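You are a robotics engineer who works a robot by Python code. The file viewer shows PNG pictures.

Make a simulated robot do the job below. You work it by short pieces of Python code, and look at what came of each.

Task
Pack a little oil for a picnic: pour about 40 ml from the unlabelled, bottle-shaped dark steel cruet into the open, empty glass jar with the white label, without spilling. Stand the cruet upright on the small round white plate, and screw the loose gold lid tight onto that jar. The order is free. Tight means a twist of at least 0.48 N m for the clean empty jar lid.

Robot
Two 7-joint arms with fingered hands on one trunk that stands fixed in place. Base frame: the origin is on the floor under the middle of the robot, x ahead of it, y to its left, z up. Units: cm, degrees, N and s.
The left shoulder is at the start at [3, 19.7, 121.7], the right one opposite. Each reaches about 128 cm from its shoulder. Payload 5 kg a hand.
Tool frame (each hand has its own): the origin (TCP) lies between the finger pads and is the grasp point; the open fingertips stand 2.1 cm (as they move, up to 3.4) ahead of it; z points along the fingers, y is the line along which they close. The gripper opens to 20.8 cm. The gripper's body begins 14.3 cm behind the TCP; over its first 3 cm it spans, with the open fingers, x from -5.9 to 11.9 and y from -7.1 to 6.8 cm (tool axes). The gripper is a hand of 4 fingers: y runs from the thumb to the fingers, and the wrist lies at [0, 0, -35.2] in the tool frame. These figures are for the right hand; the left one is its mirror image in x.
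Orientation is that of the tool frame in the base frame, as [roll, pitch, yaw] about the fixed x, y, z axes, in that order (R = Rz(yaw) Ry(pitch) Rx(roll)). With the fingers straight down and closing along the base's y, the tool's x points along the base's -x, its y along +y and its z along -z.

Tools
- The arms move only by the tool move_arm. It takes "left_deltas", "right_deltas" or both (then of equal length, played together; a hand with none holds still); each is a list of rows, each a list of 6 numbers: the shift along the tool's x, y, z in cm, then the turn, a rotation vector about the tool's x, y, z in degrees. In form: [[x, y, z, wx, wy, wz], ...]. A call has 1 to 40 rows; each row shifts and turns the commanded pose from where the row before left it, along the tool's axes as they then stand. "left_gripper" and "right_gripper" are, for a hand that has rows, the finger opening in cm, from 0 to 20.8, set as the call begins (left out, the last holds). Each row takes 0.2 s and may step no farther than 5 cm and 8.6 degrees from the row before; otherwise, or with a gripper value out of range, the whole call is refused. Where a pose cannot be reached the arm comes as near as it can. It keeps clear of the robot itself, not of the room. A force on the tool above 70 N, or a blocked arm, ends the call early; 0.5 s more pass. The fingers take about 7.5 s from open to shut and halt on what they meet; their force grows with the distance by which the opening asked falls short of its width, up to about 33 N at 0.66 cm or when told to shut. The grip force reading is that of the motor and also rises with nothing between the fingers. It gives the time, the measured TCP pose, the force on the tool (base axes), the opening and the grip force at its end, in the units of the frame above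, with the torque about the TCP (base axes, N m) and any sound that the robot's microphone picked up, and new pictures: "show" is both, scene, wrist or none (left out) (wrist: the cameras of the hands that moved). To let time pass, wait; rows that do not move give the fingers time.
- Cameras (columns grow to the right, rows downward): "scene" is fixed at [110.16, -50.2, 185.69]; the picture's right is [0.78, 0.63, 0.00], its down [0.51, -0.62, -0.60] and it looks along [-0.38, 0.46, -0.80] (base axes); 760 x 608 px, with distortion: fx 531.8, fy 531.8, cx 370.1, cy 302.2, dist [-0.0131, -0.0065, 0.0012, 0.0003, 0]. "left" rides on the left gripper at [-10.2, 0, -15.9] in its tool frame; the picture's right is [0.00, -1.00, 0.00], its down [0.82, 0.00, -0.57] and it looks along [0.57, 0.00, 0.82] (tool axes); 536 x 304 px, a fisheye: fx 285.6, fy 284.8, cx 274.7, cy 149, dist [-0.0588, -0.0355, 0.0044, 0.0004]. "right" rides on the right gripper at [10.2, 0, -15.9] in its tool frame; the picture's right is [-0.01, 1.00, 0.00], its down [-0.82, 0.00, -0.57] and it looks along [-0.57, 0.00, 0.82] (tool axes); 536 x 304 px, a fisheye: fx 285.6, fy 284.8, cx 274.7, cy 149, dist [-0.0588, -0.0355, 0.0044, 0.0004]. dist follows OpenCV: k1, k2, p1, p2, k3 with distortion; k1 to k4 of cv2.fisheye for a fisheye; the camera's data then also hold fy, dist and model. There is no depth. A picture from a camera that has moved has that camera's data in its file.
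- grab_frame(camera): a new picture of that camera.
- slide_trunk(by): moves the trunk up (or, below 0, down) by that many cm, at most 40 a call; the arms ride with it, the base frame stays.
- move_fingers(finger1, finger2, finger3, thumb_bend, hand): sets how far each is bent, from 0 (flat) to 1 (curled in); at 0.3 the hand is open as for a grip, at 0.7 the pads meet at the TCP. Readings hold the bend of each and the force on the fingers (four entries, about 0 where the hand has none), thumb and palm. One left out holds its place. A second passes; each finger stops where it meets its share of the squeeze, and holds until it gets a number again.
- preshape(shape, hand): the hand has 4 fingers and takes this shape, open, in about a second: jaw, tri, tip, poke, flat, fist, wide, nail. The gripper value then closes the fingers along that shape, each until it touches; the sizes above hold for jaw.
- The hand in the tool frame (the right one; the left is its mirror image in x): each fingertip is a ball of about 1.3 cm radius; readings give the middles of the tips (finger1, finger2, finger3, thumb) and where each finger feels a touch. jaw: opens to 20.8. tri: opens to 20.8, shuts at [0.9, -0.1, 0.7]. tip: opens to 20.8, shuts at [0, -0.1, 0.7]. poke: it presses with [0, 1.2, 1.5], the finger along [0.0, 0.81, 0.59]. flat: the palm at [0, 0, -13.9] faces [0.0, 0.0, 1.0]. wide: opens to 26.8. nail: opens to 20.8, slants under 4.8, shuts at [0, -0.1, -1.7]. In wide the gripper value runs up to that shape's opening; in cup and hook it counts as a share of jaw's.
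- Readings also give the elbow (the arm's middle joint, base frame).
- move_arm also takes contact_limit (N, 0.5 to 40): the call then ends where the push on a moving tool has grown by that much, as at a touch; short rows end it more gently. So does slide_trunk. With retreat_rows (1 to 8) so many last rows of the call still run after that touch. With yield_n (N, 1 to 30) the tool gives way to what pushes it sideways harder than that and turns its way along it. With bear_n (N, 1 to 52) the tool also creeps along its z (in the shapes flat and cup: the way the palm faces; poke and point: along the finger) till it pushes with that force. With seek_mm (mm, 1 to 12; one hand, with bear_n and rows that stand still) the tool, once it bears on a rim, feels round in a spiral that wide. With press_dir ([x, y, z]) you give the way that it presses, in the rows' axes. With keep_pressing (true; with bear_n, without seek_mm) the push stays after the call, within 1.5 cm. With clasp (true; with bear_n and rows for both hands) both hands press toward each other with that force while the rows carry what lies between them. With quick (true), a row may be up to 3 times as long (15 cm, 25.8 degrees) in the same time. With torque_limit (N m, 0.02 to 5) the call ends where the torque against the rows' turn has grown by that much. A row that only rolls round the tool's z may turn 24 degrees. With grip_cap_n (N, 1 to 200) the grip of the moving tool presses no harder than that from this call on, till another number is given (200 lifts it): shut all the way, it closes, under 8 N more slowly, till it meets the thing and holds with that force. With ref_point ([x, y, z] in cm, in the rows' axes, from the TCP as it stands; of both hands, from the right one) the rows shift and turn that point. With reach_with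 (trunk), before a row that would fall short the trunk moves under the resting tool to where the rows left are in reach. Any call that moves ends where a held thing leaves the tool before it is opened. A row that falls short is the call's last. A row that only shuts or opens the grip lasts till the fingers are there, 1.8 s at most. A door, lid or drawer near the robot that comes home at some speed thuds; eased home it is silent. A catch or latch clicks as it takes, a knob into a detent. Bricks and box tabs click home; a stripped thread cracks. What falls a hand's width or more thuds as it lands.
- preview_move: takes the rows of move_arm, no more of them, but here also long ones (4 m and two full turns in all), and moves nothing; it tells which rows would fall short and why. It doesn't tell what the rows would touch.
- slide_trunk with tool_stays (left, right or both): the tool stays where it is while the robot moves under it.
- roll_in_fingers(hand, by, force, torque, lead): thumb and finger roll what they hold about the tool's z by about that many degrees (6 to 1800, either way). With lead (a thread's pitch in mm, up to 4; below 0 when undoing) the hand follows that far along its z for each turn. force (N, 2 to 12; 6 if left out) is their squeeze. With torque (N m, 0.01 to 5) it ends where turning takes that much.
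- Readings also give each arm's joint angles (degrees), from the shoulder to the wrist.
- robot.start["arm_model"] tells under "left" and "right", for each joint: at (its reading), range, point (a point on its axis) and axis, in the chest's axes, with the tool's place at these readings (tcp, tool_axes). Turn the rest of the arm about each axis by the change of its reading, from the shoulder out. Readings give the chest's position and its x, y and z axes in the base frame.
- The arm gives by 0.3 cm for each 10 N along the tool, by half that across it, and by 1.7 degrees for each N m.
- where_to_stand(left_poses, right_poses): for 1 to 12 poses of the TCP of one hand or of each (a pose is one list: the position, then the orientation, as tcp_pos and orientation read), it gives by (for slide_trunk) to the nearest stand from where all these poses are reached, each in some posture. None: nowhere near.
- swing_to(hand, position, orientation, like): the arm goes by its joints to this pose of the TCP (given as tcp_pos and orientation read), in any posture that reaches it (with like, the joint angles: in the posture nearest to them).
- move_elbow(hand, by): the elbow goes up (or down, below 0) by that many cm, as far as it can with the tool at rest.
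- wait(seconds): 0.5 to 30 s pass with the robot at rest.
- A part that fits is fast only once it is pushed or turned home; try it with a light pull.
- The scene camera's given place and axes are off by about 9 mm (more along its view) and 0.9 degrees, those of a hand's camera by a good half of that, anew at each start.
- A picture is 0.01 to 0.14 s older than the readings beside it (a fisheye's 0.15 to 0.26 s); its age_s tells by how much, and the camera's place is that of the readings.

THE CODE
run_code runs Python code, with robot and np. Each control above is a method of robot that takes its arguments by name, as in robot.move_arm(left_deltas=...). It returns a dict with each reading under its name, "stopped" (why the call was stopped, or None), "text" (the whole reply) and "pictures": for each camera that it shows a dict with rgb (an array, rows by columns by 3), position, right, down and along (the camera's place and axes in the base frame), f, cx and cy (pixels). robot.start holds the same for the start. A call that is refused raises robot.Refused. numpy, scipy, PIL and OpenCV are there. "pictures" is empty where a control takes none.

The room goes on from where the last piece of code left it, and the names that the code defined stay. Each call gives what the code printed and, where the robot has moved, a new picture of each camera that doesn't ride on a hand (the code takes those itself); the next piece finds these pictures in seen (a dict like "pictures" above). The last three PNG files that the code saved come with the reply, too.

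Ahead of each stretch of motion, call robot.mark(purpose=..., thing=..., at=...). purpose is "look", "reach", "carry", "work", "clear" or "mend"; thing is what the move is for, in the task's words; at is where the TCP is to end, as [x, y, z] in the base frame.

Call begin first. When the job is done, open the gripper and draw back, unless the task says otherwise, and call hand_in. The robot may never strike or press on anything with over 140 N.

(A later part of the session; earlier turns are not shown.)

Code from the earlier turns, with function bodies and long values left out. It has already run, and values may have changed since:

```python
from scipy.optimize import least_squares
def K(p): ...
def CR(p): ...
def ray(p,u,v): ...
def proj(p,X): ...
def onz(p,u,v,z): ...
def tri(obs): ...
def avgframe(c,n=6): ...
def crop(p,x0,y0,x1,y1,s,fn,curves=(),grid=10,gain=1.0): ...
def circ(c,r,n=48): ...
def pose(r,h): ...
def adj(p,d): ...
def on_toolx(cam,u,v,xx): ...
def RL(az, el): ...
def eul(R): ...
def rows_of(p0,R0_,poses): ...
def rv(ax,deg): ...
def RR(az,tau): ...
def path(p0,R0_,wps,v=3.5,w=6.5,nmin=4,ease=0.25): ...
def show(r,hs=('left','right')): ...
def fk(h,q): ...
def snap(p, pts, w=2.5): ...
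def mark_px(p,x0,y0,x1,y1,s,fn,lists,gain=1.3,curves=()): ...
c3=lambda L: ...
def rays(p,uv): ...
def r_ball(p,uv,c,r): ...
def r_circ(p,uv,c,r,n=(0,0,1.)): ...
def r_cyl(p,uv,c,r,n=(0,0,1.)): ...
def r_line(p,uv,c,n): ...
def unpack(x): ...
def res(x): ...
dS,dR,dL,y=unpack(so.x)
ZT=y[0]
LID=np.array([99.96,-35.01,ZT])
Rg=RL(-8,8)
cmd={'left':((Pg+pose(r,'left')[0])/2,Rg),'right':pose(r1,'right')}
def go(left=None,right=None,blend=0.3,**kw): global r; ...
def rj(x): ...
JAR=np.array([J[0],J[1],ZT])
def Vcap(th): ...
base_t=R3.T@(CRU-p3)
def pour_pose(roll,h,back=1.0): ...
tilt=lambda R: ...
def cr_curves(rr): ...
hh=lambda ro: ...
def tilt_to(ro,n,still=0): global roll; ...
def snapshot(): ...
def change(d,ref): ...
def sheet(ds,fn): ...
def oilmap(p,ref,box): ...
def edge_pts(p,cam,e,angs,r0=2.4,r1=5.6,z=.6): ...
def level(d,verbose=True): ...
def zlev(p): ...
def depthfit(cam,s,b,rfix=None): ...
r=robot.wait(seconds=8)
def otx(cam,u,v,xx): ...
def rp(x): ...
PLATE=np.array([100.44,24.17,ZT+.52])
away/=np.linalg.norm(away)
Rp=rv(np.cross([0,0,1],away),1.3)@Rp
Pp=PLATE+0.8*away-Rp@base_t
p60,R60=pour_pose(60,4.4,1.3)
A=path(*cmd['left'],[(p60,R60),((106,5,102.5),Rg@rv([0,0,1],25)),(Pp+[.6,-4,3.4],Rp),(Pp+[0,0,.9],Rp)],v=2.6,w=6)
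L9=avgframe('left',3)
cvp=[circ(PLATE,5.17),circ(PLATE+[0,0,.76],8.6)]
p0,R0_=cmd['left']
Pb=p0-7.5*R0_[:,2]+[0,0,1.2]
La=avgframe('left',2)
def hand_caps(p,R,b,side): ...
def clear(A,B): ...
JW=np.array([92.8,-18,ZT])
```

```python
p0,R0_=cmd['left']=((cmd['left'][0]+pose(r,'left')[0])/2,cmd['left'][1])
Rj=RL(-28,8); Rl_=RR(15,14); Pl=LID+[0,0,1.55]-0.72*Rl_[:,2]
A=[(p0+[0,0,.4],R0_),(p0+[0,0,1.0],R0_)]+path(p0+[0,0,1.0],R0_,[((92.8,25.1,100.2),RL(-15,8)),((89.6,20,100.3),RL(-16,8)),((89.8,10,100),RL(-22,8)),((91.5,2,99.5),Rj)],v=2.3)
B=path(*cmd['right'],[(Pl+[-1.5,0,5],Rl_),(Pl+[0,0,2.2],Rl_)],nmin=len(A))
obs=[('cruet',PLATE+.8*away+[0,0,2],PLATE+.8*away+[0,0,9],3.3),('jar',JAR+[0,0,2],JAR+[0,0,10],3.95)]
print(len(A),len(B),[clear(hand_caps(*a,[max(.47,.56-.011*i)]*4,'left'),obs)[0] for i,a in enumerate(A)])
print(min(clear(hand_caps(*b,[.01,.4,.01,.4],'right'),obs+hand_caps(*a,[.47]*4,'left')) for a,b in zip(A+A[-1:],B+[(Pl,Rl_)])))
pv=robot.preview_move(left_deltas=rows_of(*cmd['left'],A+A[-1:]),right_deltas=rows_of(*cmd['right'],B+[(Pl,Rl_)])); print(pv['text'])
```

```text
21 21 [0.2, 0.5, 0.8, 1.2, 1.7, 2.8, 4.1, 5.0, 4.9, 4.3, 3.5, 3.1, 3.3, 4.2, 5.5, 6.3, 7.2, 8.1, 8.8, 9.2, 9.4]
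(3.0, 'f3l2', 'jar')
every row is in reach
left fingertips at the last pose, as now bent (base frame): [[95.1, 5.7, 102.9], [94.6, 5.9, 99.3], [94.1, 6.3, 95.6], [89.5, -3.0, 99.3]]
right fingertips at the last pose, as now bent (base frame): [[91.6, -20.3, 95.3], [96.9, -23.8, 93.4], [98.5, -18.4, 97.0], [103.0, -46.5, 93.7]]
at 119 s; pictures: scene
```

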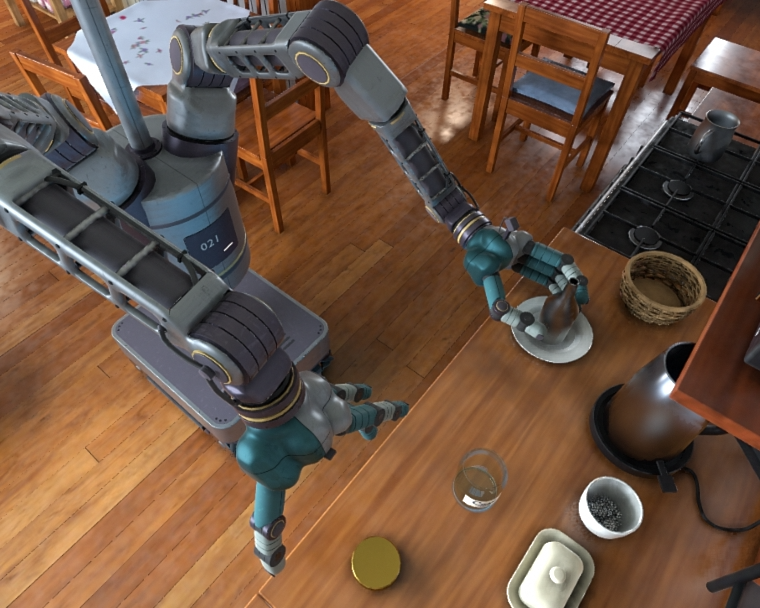

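```python
Pb=np.array([91.2,25.2,100.3])
robot.mark(purpose='clear',thing='cruet',at=Pb.tolist())
A=[(p0+[0,0,.45],R0_),(p0+[0,0,1.0],R0_)]+path(p0+[0,0,1.0],R0_,[(Pb,RL(-15,8))],v=2.0)
go(left=A,left_gripper=12.5); print(r['stopped'],r['left_finger forces'])
if not r['stopped']:
    robot.mark(purpose='reach',thing='gold lid',at=Pl.round(1).tolist())
    A=path(*cmd['left'],[((89.8,16,100.2),RL(-18,8)),((91.5,2,99.5),Rj)],v=2.3,nmin=17)
    B=path(*cmd['right'],[(Pl+[-1.5,0,5],Rl_),(Pl+[0,0,2.0],Rl_)],nmin=len(A))
    print(min(clear(hand_caps(*a,[.46]*4,'left'),obs)[0] for a in A))
    go(left=A,right=B,left_gripper=12.5,right_gripper=10.5); show(r)
    r10=r; R10=avgframe('right',4); S10=avgframe('scene',3)
    cvl=[circ(LID,3.9),circ(LID+[0,0,1.65],3.9)]
    crop(adj(R10,dR),0,0,536,304,3,'a.png',grid=20,curves=cvl)
```

```text
left err [-0.14 -0.13 -0.13] [ 0.09 -0.23 -0.21]
None [0.0, 0.0, 0.0, 0.0, 0.0, 0.1]
2.9
left err [-0.05  0.06 -0.15] [ 0.17 -0.09  0.49]
right err [0.09 0.06 0.13] [-0.07 -0.12  0.08]
t 126.9 stopped None
left {'tcp_pos': [91.45, 2.06, 99.35], 'orientation': [178.6, 82.0, 151.1], 'ft_force': [-0.3, -0.3, -0.9], 'ft_torque': [-0.02, 0.01, -0.02], 'finger_gap': 12.44, 'grasp_force': 0.1, 'shape': 'jaw', 'bend': [0.46, 0.46, 0.46, 0.47], 'finger forces': [0.0, 0.1, 0.0, 0.1, 0.0, 0.1], 'fingertips': [[-3.71, 7.52, 0.93], [-0.06, 7.43, 0.82], [3.69, 7.53, 0.82], [0.06, -7.7, 0.56]], 'joint angles': [-28.0, 64.8, -40.9, 110.4, -23.1, -75.3, 110.6], 'elbow': [43.74, 8.23, 144.78]}
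right {'tcp_pos': [99.88, -35.0, 96.38], 'orientation': [-179.9, 14.1, -164.9], 'ft_force': [-0.2, -0.1, -0.1], 'ft_torque': [-0.03, -0.02, -0.01], 'finger_gap': 10.54, 'grasp_force': 0.1, 'shape': 'tip', 'bend': [0.01, 0.5, 0.01, 0.5], 'finger forces': [0.0, 0.0, 0.0, 0.0, 0.0, 0.0], 'fingertips': [[3.67, 16.09, -1.77], [0.0, 6.5, 0.79], [-3.67, 16.12, -1.57], [-0.02, -6.79, 0.57]], 'joint angles': [15.2, 64.4, 22.5, 36.4, -37.3, 67.6, -104.8], 'elbow': [46.7, -35.09, 134.54]}
{"left joints allow a turn about the tool's z of": [340.0, -240.0], "right joints allow a turn about the tool's z of": [290.0, -70.0], 'trunk travel left (down, up)': [-7.4, 41.6], 'chest position': [0.63, -0.18, 121.82], 'stops so far': 1}
at 127 s; pictures: scene, a.png
```

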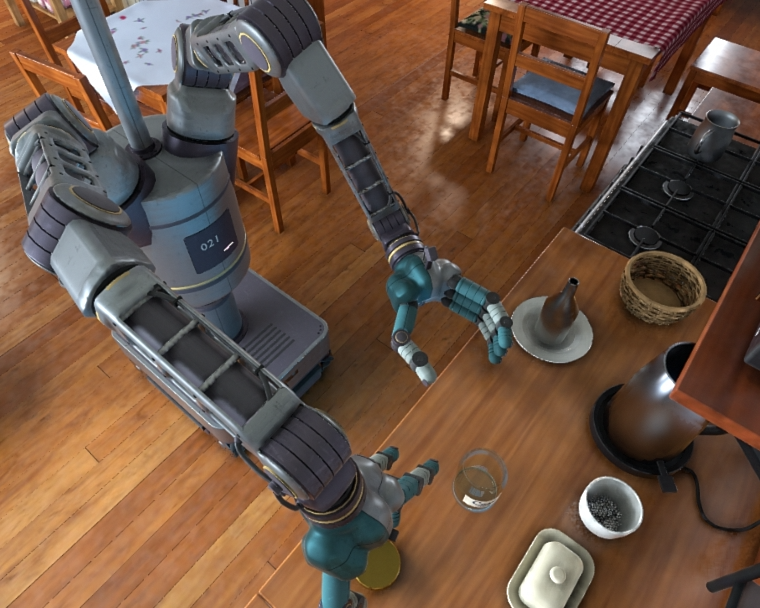

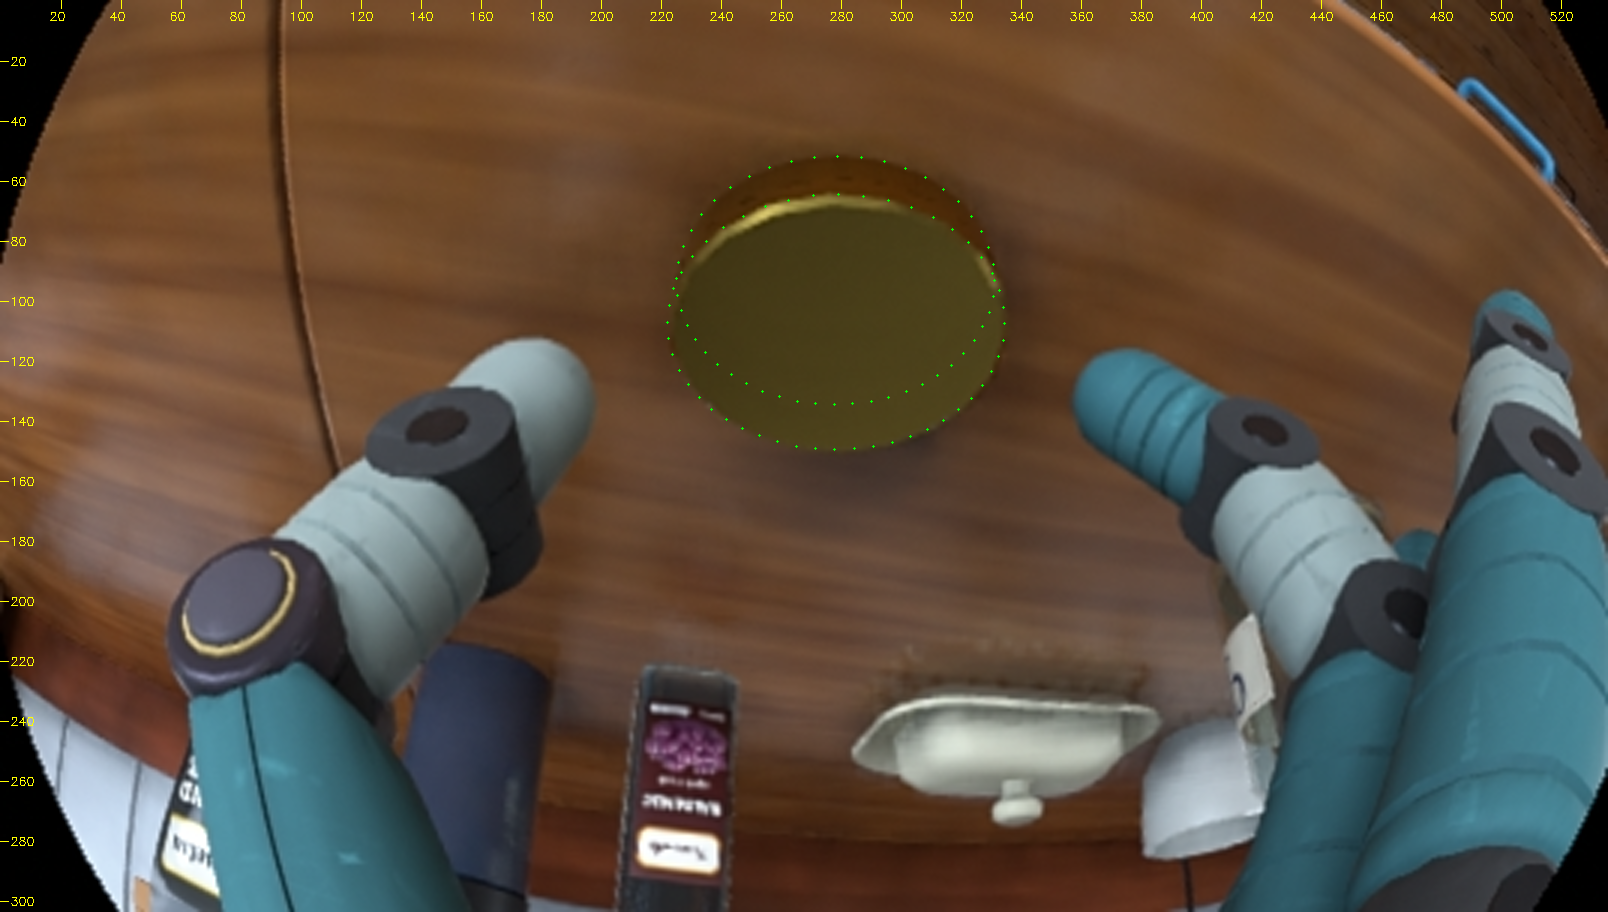

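```python
Pl2=Pl.copy(); Pl2[2]=94.12
go(right=path(*cmd['right'],[(Pl2,Rl_)],v=.5),right_gripper=9.0,contact_limit=2.5); show(r,['right'])
if max(r['right_finger forces'])>1:
    go(right=[(cmd['right'][0]+[0,0,.1],Rl_)],right_gripper=0,grip_cap_n=10)
go(right=[cmd['right']],right_gripper=0,grip_cap_n=10,blend=0); show(r,['right'])
r11=r; R11=avgframe('right',4); crop(adj(R11,dR),130,40,430,220,5,'a.png',grid=20,curves=cvl,gain=1.4)
```

```text
t 128.8 stopped stopped in row 6 (right hand): the force on the tool changed by as much as was asked; the commanded pose now lies on the row's line, as far along as the tool got
right {'tcp_pos': [99.85, -35.04, 94.49], 'orientation': [180.0, 14.0, -164.9], 'ft_force': [0.2, -0.8, 0.8], 'ft_torque': [0.04, 0.0, 0.01], 'finger_gap': 9.0, 'grasp_force': 0.1, 'shape': 'tip', 'bend': [0.0, 0.53, 0.0, 0.53], 'finger forces': [0.1, 1.5, 0.0, 0.0, 0.2, 0.0], 'fingertips': [[3.69, 16.45, -1.91], [-0.06, 5.65, 0.83], [-3.69, 16.3, -1.97], [-0.04, -6.05, 0.67]], 'touch': [None, [0.84, 5.82, 2.29], None, None], 'joint angles': [15.8, 65.0, 22.2, 37.6, -37.3, 65.8, -104.6], 'elbow': [46.93, -35.35, 134.29]}
{"right joints allow a turn about the tool's z of": [290.0, -70.0], 'trunk travel left (down, up)': [-7.3, 41.7], 'chest position': [0.63, -0.19, 121.81], 'stops so far': 1, 'stopped in row 6 (right hand)': "the force on the tool changed by as much as was asked; the commanded pose now lies on the row's line, as far along as the tool got"}
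right err [-0.26 -0.05 -0.07] [-0.09 -0.03  0.08]
right err [-0.17 -0.02 -0.04] [-0.07 -0.02  0.05]
t 130.2 stopped None
right {'tcp_pos': [99.6, -35.08, 94.53], 'orientation': [-179.9, 14.0, -164.9], 'ft_force': [-0.5, -0.3, 0.0], 'mean force': [-0.28, -0.52, -0.04], 'ft_torque': [-0.02, 0.02, -0.02], 'finger_gap': 7.16, 'grasp_force': 9.7, 'shape': 'tip', 'bend': [0.08, 0.56, 0.08, 0.56], 'finger forces': [0.0, 8.7, 0.0, 0.0, 8.4, 0.0], 'fingertips': [[3.73, 15.13, -0.89], [0.01, 4.85, 0.82], [-3.7, 15.17, -0.95], [0.0, -5.18, 0.63]], 'touch': [None, [0.04, 3.81, 0.78], None, [0.05, -3.9, 0.78]], 'joint angles': [15.8, 64.7, 22.1, 38.2, -37.3, 65.6, -104.4], 'elbow': [46.61, -35.75, 134.22]}
{"right joints allow a turn about the tool's z of": [290.0, -70.0], 'trunk travel left (down, up)': [-7.3, 41.7], 'chest position': [0.64, -0.19, 121.81], 'stops so far': 1}
at 130 s; pictures: scene, a.png
```

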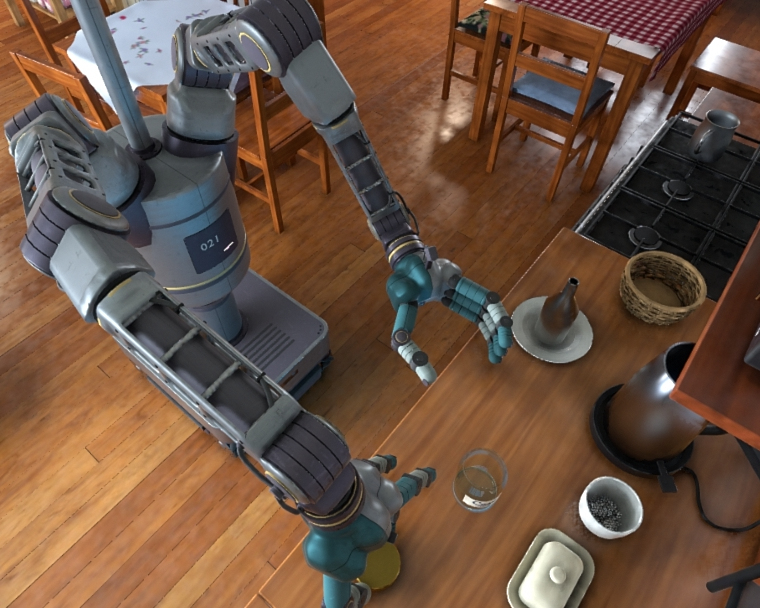

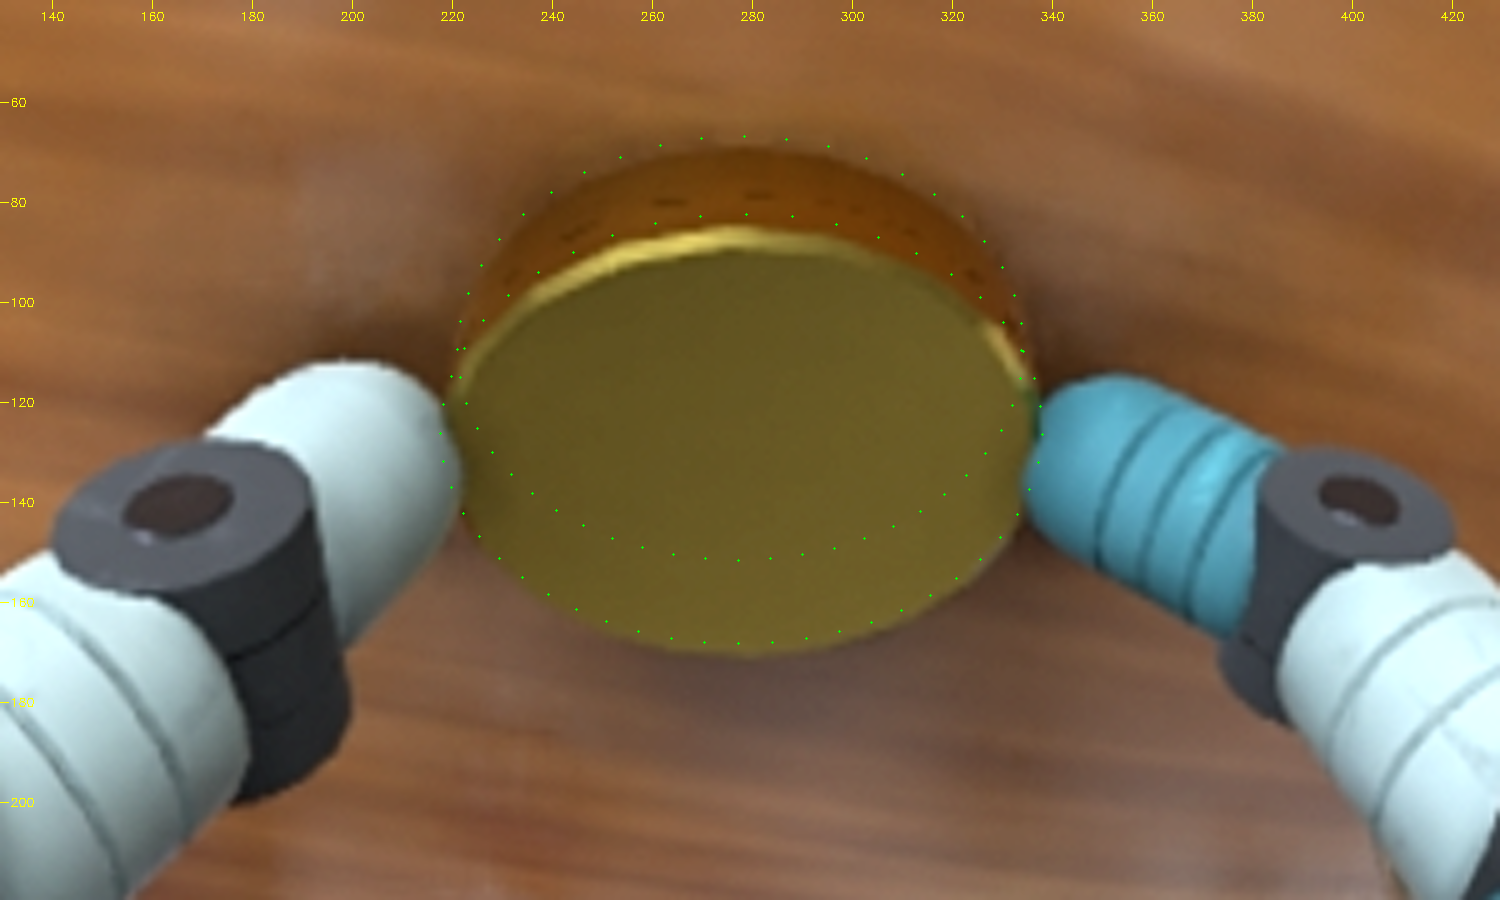

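```python
p11,R11_=pose(r11,'right')
Rw=RR(-3,14); Pw=np.array([96,-35,106.5])
Pj=JAR+[0,0,5.4]-.65*Rj[:,2]
JW=np.array([92.8,-18,ZT]); Pjw=Pj+JW-JAR
B=path(*cmd['right'],[(cmd['right'][0]+[-.3,0,3],Rl_),((98,-35,103),RR(12,14)),(Pw,Rw)],v=1.3,w=4)
A=path(*cmd['left'],[((93.5,-3,98.6),Rj),(Pj-8*Rj[:,2],Rj)],nmin=len(B))
jo=[obs[1]]
print(len(B),[clear(hand_caps(*b,[.08,.56,.08,.56],'right'),jo+hand_caps(*a,[.46]*4,'left'))[0] for a,b in zip(A,B)])
print([clear(hand_caps(Pw,Rw,[.08,.56,.08,.56],'right'),hand_caps(p,Rj,[.3,.46,.46,.46],'left')+[('jar',p+.65*Rj[:,2],p+.65*Rj[:,2]+[0,0,4],4.2)])) for p in np.linspace(Pj,Pjw+[0,0,1],5)])
print(robot.preview_move(left_deltas=rows_of(*cmd['left'],A),right_deltas=rows_of(*cmd['right'],B))['text'])
```

```text
Traceback (most recent call last):
  File "code35", line 10
    print([clear(hand_caps(Pw,Rw,[.08,.56,.08,.56],'right'),hand_caps(p,Rj,[.3,.46,.46,.46],'left')+[('jar',p+.65*Rj[:,2],p+.65*Rj[:,2]+[0,0,4],4.2)])) for p in np.linspace(Pj,Pjw+[0,0,1],5)])
                                                                                                                                                      ^
SyntaxError: closing parenthesis ')' does not match opening parenthesis '['
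at 130 s; pictures: none, as the robot has not moved
```

```python
p11,R11_=pose(r11,'right')
Rw=RR(-3,14); Pw=np.array([96,-35,106.5])
Pj=JAR+[0,0,5.4]-.65*Rj[:,2]
JW=np.array([92.8,-18,ZT]); Pjw=Pj+JW-JAR
B=path(*cmd['right'],[(cmd['right'][0]+[-.3,0,3],Rl_),((98,-35,103),RR(12,14)),(Pw,Rw)],v=1.3,w=4)
A=path(*cmd['left'],[((93.5,-3,98.6),Rj),(Pj-8*Rj[:,2],Rj)],nmin=len(B))
jo=[obs[1]]; bt=[.08,.56,.08,.56]
print(len(B),[clear(hand_caps(*b,bt,'right'),jo+hand_caps(*a,[.46]*4,'left'))[0] for a,b in zip(A,B)])
for p in np.linspace(Pj,Pjw+[0,0,1],5):
    c=p+.65*Rj[:,2]
    print(clear(hand_caps(Pw,Rw,bt,'right'),hand_caps(p,Rj,[.3,.46,.46,.46],'left')+[('jar',c,c+[0,0,4],4.2)]))
print(robot.preview_move(left_deltas=rows_of(*cmd['left'],A),right_deltas=rows_of(*cmd['right'],B))['text'])
```

```text
14 [3.2, 3.2, 3.3, 3.4, 3.4, 3.5, 3.8, 4.2, 4.3, 4.3, 4.5, 4.8, 4.9, 5.0]
(5.1, 'f1l2', 'f4l0')
(3.1, 'f3l2', 'jar')
(2.1, 'f3l2', 'jar')
(0.6, 'f1l2', 'jar')
(-0.9, 'f1l2', 'jar')
every row is in reach
left fingertips at the last pose, as now bent (base frame): [[103.2, -4.9, 102.2], [102.8, -4.6, 98.5], [102.2, -4.4, 94.9], [95.3, -17.9, 98.6]]
right fingertips at the last pose, as now bent (base frame): [[92.9, -19.8, 106.5], [96.4, -30.3, 105.7], [100.1, -20.1, 108.3], [95.8, -40.2, 105.8]]
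at 130 s; pictures: scene
```

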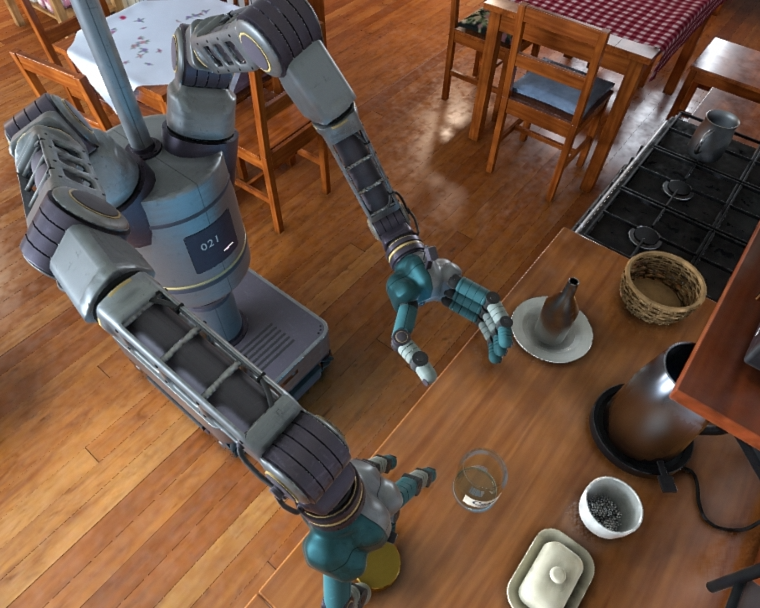

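```python
Pw=np.array([95.5,-34.5,108])
B=path(*cmd['right'],[(cmd['right'][0]+[-.3,0,3],Rl_),((98,-35,103),RR(12,14)),(Pw,Rw)],v=1.4,w=4)
A=path(*cmd['left'],[((93.5,-4,98.6),Rj),(Pj-7*Rj[:,2]-[0,0,.5],Rj),(Pj,Rj)],nmin=len(B)+5)
B2=B+B[-1:]*(len(A)-len(B))
print(min(clear(hand_caps(*b,bt,'right'),jo+hand_caps(*a,[.46]*4,'left'))[0] for a,b in zip(A,B2)),[clear(hand_caps(*a,[.46]*4,'left'),jo)[0] for a in A])
robot.mark(purpose='reach',thing='glass jar',at=Pj.round(1).tolist())
go(left=A,right=B); show(r)
r12=r; R12=avgframe('right',4); L12=avgframe('left',4)
crop(R12,130,40,430,220,5,'a.png',grid=20,gain=1.4)
cvj=lambda c:[circ(c+[0,0,11.1],3.4),circ(c+[0,0,1.3],3.65)]
crop(adj(L12,dL),0,0,536,304,3,'b.png',grid=20,curves=cvj(JAR),gain=1.2)
```

```text
3.2 [14.6, 14.3, 13.7, 13.0, 12.0, 11.0, 10.0, 9.0, 8.0, 7.0, 6.1, 4.8, 3.7, 2.8, 2.2, 2.1, 2.1, 2.2, 2.2]
left err [ 0.03 -0.03 -0.02] [ 0.13 -0.07 -0.41]
right err [-0.2  -0.11 -0.09] [0.01 0.1  0.1 ]
t 134.4 stopped None
left {'tcp_pos': [105.46, -14.56, 97.48], 'orientation': [178.9, 82.0, 150.5], 'ft_force': [-0.2, 0.2, 0.1], 'ft_torque': [0.02, 0.0, 0.01], 'finger_gap': 12.44, 'grasp_force': 0.1, 'shape': 'jaw', 'bend': [0.46, 0.46, 0.46, 0.47], 'finger forces': [0.0, 0.0, 0.0, 0.0, 0.0, 0.0], 'fingertips': [[-3.71, 7.52, 0.93], [-0.06, 7.43, 0.82], [3.69, 7.53, 0.82], [0.06, -7.7, 0.56]], 'joint angles': [-30.0, 76.7, -34.9, 80.6, -15.1, -53.4, 112.6], 'elbow': [45.28, 2.21, 136.71]}
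right {'tcp_pos': [95.3, -34.61, 107.91], 'orientation': [180.0, 13.9, 177.1], 'ft_force': [-0.1, 0.4, -0.2], 'ft_torque': [0.02, 0.01, 0.01], 'finger_gap': 7.16, 'grasp_force': 10.2, 'shape': 'tip', 'bend': [0.25, 0.56, 0.25, 0.56], 'finger forces': [0.1, 9.1, 0.0, 0.1, 9.1, 0.1], 'fingertips': [[3.76, 12.67, 0.43], [0.01, 4.85, 0.82], [-3.72, 12.43, 0.6], [-0.05, -5.19, 0.47]], 'touch': [None, [-0.04, 3.76, 0.77], None, [0.12, -3.9, 0.63]], 'joint angles': [12.0, 50.3, 18.0, 50.8, -36.4, 67.9, -81.3], 'elbow': [41.93, -35.38, 145.26]}
{"left joints allow a turn about the tool's z of": [340.0, -220.0], "right joints allow a turn about the tool's z of": [270.0, -90.0], 'trunk travel left (down, up)': [-7.3, 41.7], 'chest position': [0.56, -0.19, 122.02], 'stops so far': 1}
at 134 s; pictures: scene, a.png, b.png
```

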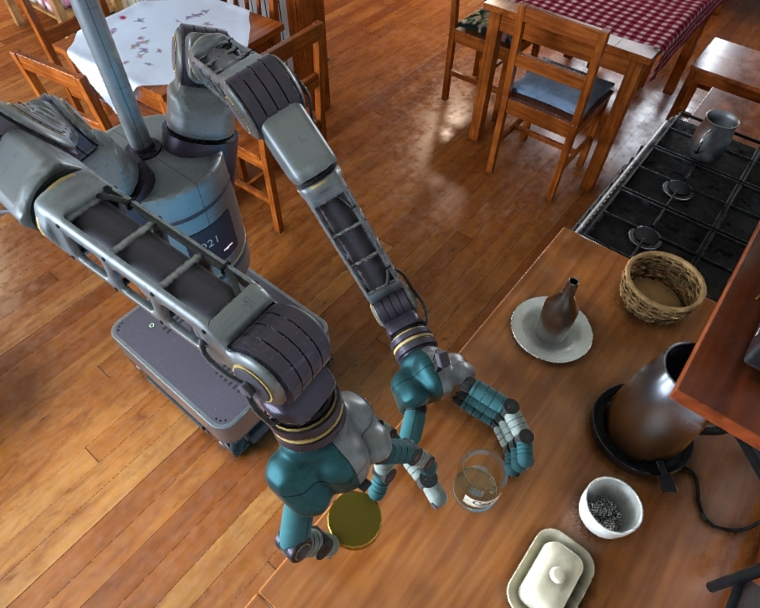

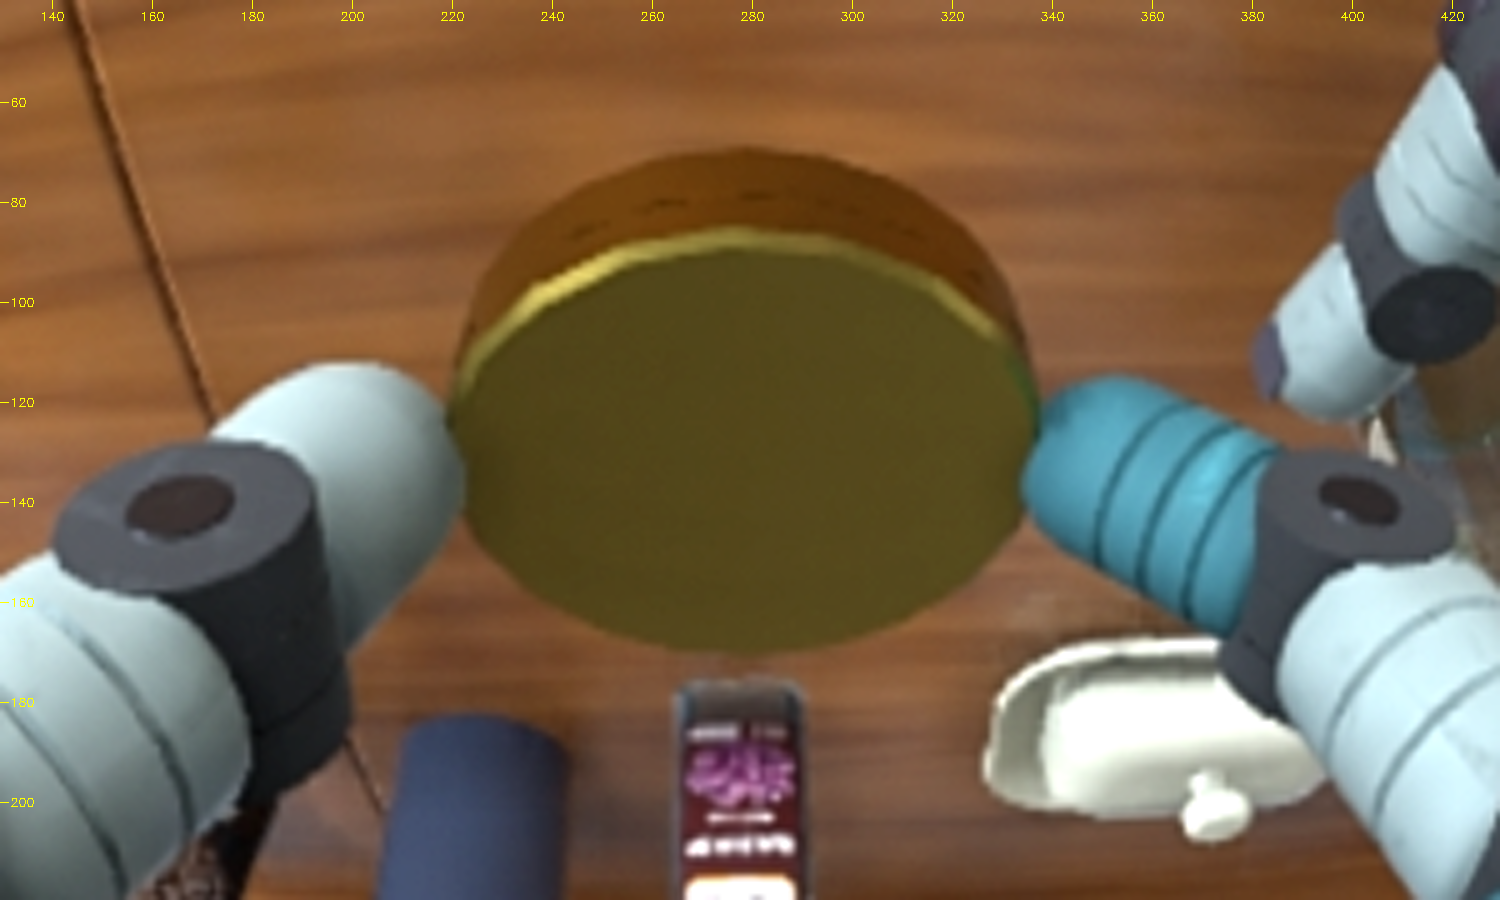

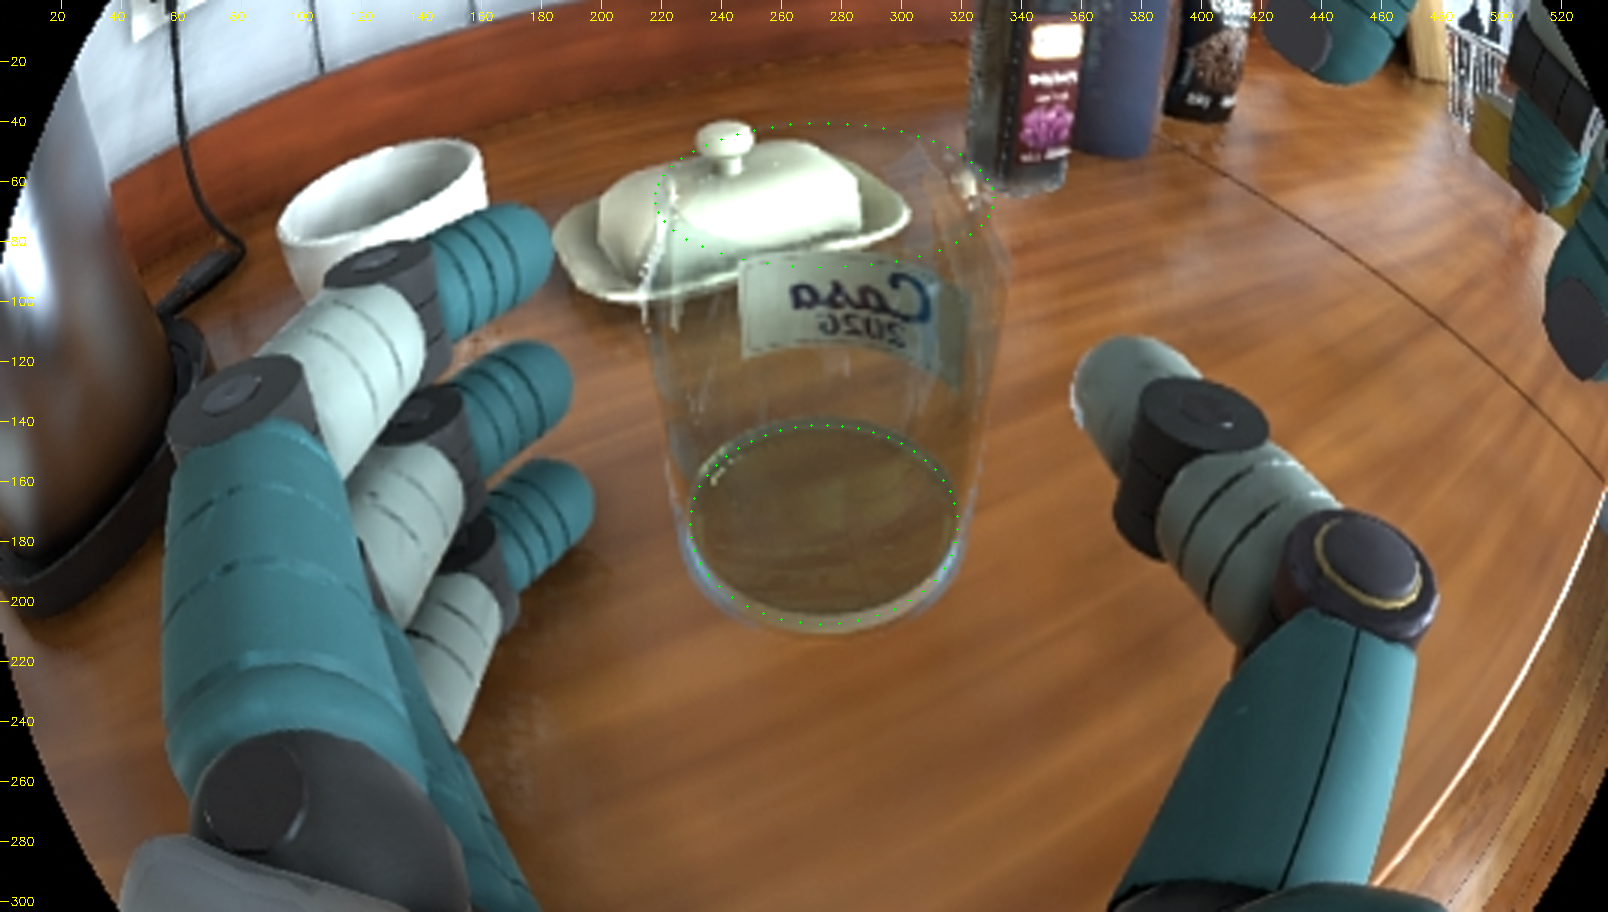

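```python
r=robot.move_fingers(hand='left',finger1=.33,finger2=.7,finger3=.7,thumb_bend=.7); show(r,['left'])
r13=r; L13=avgframe('left',6)
crop(adj(L13,dL),150,20,400,230,5,'a.png',grid=20,gain=1.3); crop(adj(L12,dL),150,20,400,230,5,'b.png',grid=20,gain=1.3)
```

```text
t 135.6 stopped None
left {'tcp_pos': [105.29, -14.62, 97.49], 'orientation': [178.1, 82.0, 149.9], 'ft_force': [-1.3, -0.9, 0.5], 'mean force': [-0.2, -0.12, 0.32], 'ft_torque': [0.11, -0.01, 0.0], 'finger_gap': 13.18, 'grasp_force': 18.1, 'shape': 'fingers', 'bend': [0.36, 0.52, 0.53, 0.64], 'finger forces': [0.0, 9.2, 8.0, 0.0, 18.8, 0.0], 'fingertips': [[-3.61, 10.09, 0.85], [-0.02, 5.69, 1.43], [3.71, 5.59, 1.37], [0.06, -4.13, 1.1]], 'touch': [None, [0.0, 4.71, 1.28], [3.71, 4.58, 1.22], [-0.06, -2.91, 1.1]], 'joint angles': [-30.1, 76.7, -34.9, 80.7, -14.8, -53.3, 112.3], 'elbow': [45.23, 2.05, 136.79]}
{'trunk travel left (down, up)': [-7.3, 41.7], 'chest position': [0.53, -0.18, 122.03], 'stops so far': 1}
at 136 s; pictures: scene, a.png, b.png
```

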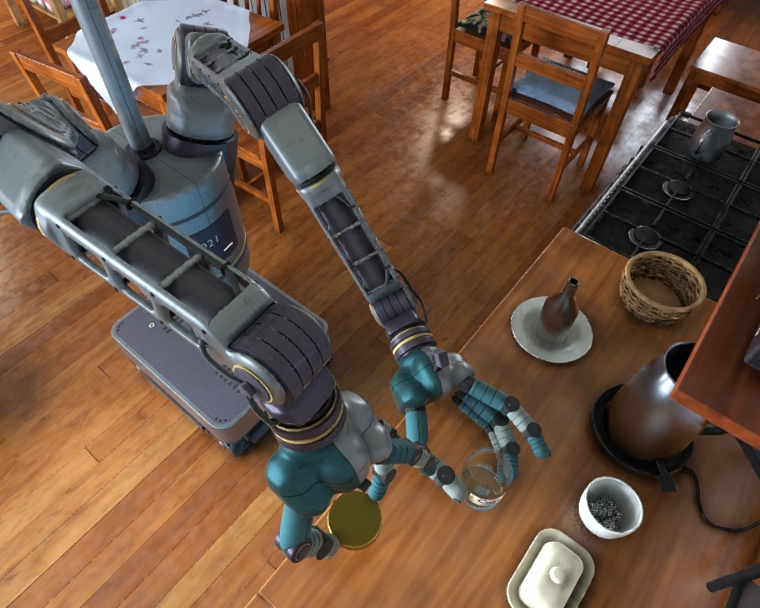

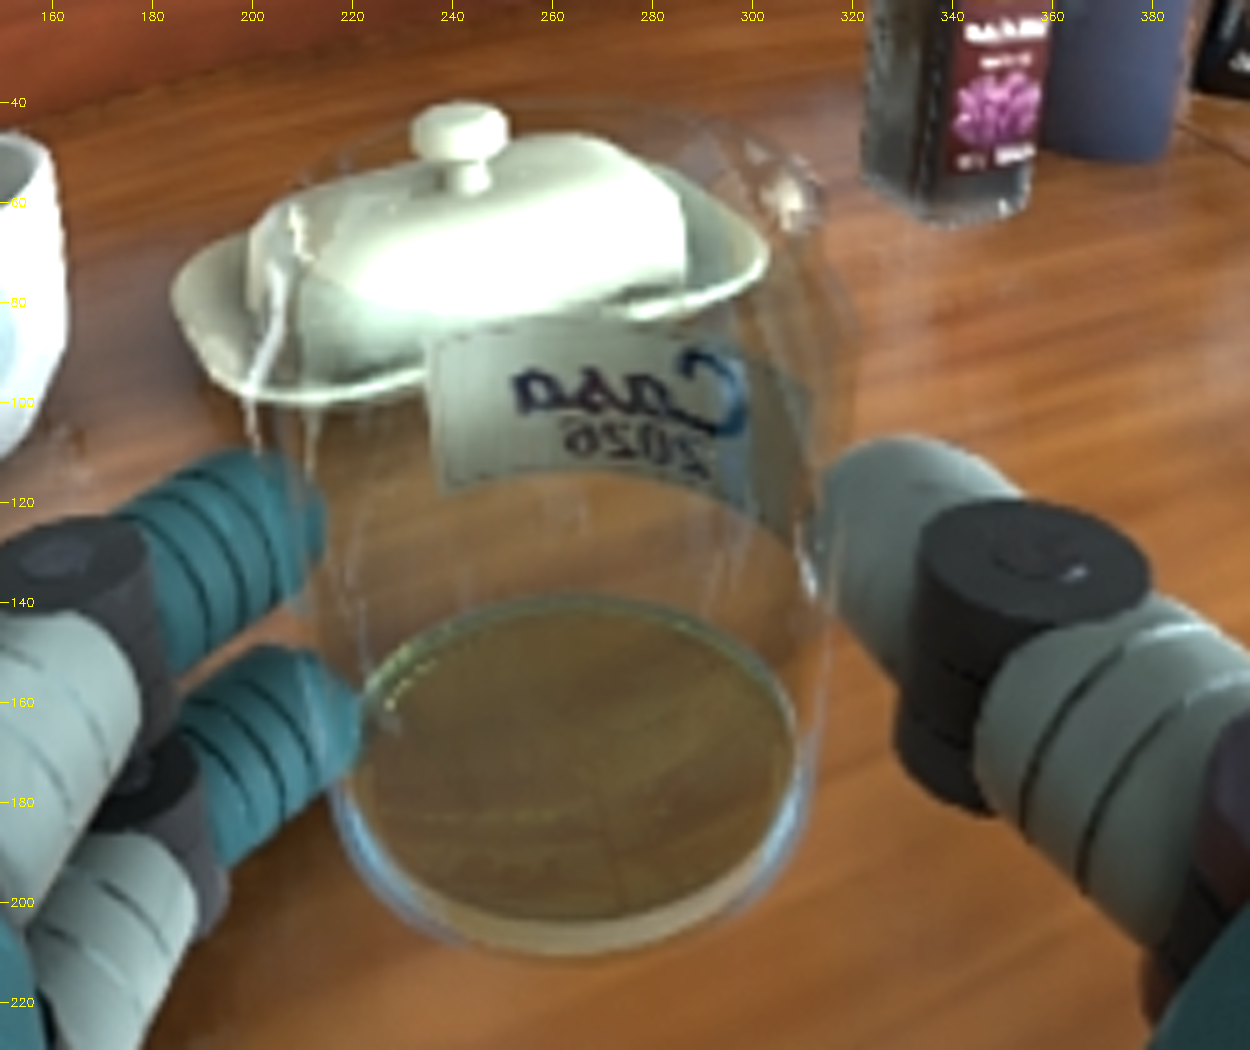

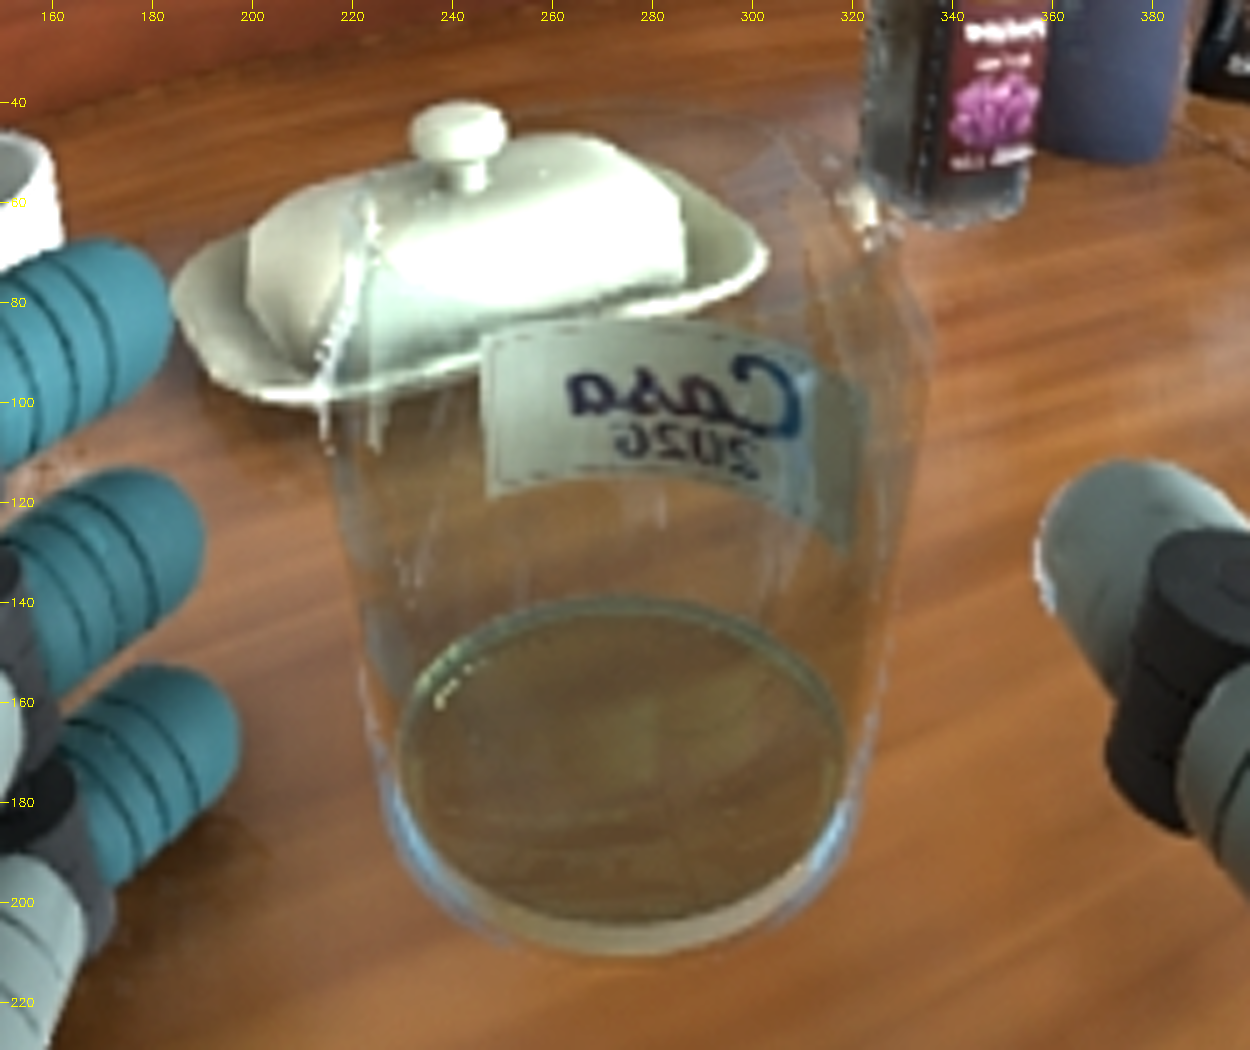

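```python
L12c,L13c=adj(L12,dL),adj(L13,dL)
def jarfit(cam,side,oil,rim,x0,free=True):
    def f(x):
        n=np.array([x[2],x[3],1.]); n/=np.linalg.norm(n); b=np.array([x[0],x[1],ZT])
        return np.r_[r_cyl(cam,side,b+5*n,x[4],n),r_circ(cam,oil,b+x[5]*n,x[6]),r_circ(cam,rim,b+x[7]*n,x[8],n)/1.5,(x[5]-1.35)/.1,(x[2]*.88-x[3]*.47)/.003]
    s=least_squares(f,np.r_[x0,0,0,3.9,1.35,3.62,11.1,3.3]); print(s.x.round(3).tolist(),np.sqrt(np.mean(s.fun**2))); return s.x
oil12=[(229.5,170),(233,157),(243,146.5),(258,140),(273,138.3),(288,140),(303,146.5),(314,157),(318.3,170),(315,184),(306,194.5),(291,201.5),(274,203.8),(257,201.5),(242,194),(233,183)]
side12=[(214.3,105),(217.5,128),(221,155),(224.5,178),(335,103),(331.5,128),(327.5,155),(324,178)]
rim12=[(221,60),(232,50),(262,41),(285,40.5),(303,44),(320,53),(328,66),(224,73),(235,80.5)]
j12=jarfit(L12c,side12,snap(L12,oil12,1.2),rim12,JAR[:2])
oil13=[(u-9.3,v-.3) for u,v in oil12]
side13=[(200,105),(203.5,120),(210,152),(215.3,178),(320.5,100),(317,140),(315,158),(312.5,178)]
rim13=[(207,60),(218,50),(262,39),(280,40),(295,44),(307,51),(314,62),(210,73),(222,81)]
j13=jarfit(L13c,side13,snap(L13,oil13,1.2),rim13,JAR[:2])
b12=snap(L12,[(252,206),(262,209.3),(274,210.7),(286,209.5),(297,205.7)],1.2)
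print('band',least_squares(lambda h:r_circ(L12c,b12,(j12[0],j12[1],ZT+j12[5]-h[0]),j12[6]),[.7]).x)
p13,R13=pose(r13,'left'); print(R13.T@(np.r_[j13[:2],ZT]-p13))
```

```text
[106.281, -14.969, -0.001, -0.001, 4.072, 1.351, 3.727, 10.999, 3.328] 0.5385785069601442
[106.714, -14.405, 0.003, 0.006, 4.055, 1.35, 3.738, 11.117, 3.343] 0.5614591984904338
band [0.82]
[5.27 0.84 1.9 ]
at 136 s; pictures: none, as the robot has not moved
```

```python
jb_t=np.array([5.27,.85,1.75])
Rjw=rv([0,0,1],3)@cmd['left'][1]@rv([0,0,1],.6); Pjw=JW-Rjw@jb_t
robot.mark(purpose='carry',thing='glass jar',at=Pjw.round(1).tolist())
p0=cmd['left'][0]
A=path(*cmd['left'],[(p0+[-.1,0,.8],Rj),(p0+[-2.5,-.6,1.1],Rj),(Pjw+[1.5,.4,1.0],Rjw),(Pjw+[0,0,.6],Rjw)],v=1.2)
print(len(A))
go(left=A,right=[cmd['right']],right_gripper=6.2); show(r)
if not r['stopped']:
    p0,R0_=cmd['left']
    go(left=[(p0-[0,0,.12*i],R0_) for i in range(1,11)],contact_limit=3); show(r,['left']); print(Pjw)
r14=r; L14=avgframe('left',4); R14=avgframe('right',4); S14=avgframe('scene',4)
crop(adj(L14,dL),0,0,536,304,3,'a.png',grid=20,gain=1.2,curves=cvj(JW)); crop(adj(R14,dR),0,0,536,304,3,'b.png',grid=20,gain=1.2,curves=cvj(JW))
```

```text
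17
left err [-0.15  0.04 -0.08] [0.04 0.18 0.17]
right err [-0.14 -0.07 -0.06] [0.01 0.17 0.07]
t 139.7 stopped None
left {'tcp_pos': [91.36, -18.36, 97.98], 'orientation': [175.8, 81.8, 150.8], 'ft_force': [0.2, -0.1, -2.6], 'ft_torque': [-0.02, -0.01, -0.01], 'finger_gap': 13.97, 'grasp_force': 18.6, 'shape': 'fingers', 'bend': [0.33, 0.52, 0.53, 0.64], 'finger forces': [0.1, 10.1, 8.8, 0.0, 18.6, 0.0], 'fingertips': [[-3.65, 10.9, 0.88], [-0.02, 5.69, 1.43], [3.71, 5.59, 1.37], [0.06, -4.13, 1.1]], 'touch': [None, [0.04, 4.71, 1.27], [3.68, 4.61, 1.28], [-0.04, -2.93, 1.06]], 'joint angles': [-41.6, 71.6, -32.5, 103.7, -0.6, -64.0, 102.6], 'elbow': [39.31, -3.82, 142.99]}
right {'tcp_pos': [95.3, -34.6, 107.91], 'orientation': [180.0, 13.8, 177.1], 'ft_force': [0.6, 0.3, -0.2], 'ft_torque': [0.02, -0.02, 0.01], 'finger_gap': 7.16, 'grasp_force': 9.9, 'shape': 'tip', 'bend': [0.25, 0.56, 0.25, 0.56], 'finger forces': [0.0, 9.1, 0.1, 0.0, 9.0, 0.1], 'fingertips': [[3.76, 12.67, 0.43], [0.01, 4.85, 0.82], [-3.72, 12.43, 0.6], [-0.05, -5.19, 0.47]], 'touch': [None, [0.01, 3.85, 0.79], None, [0.04, -3.91, 0.72]], 'joint angles': [11.9, 50.4, 18.0, 50.7, -36.5, 67.9, -81.3], 'elbow': [42.06, -35.38, 145.15]}
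{"left joints allow a turn about the tool's z of": [60.0, -200.0], "right joints allow a turn about the tool's z of": [270.0, -90.0], 'trunk travel left (down, up)': [-7.3, 41.7], 'chest position': [0.53, -0.22, 122.04], 'stops so far': 1}
t 141.7 stopped stopped in row 8 (left hand): the force on the tool changed by as much as was asked; the commanded pose now lies on the row's line, as far along as the tool got
left {'tcp_pos': [91.33, -18.4, 97.45], 'orientation': [175.2, 81.8, 150.0], 'ft_force': [-0.4, -0.3, -1.1], 'ft_torque': [0.04, -0.01, 0.0], 'finger_gap': 13.97, 'grasp_force': 18.6, 'shape': 'fingers', 'bend': [0.33, 0.52, 0.53, 0.64], 'finger forces': [0.2, 10.0, 8.7, 0.1, 18.7, 0.0], 'fingertips': [[-3.65, 10.9, 0.88], [-0.02, 5.69, 1.43], [3.71, 5.59, 1.37], [0.06, -4.13, 1.1]], 'touch': [None, [0.03, 4.68, 1.29], [3.64, 4.64, 1.31], [0.06, -2.93, 1.06]], 'joint angles': [-41.8, 72.2, -32.9, 103.6, -0.5, -64.3, 103.1], 'elbow': [39.61, -4.03, 142.89]}
{"left joints allow a turn about the tool's z of": [60.0, -200.0], 'trunk travel left (down, up)': [-7.3, 41.7], 'chest position': [0.52, -0.21, 122.01], 'stops so far': 1, 'stopped in row 8 (left hand)': "the force on the tool changed by as much as was asked; the commanded pose now lies on the row's line, as far along as the tool got"}
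[ 91.51 -18.4   97.46]
at 142 s; pictures: scene, a.png, b.png
```

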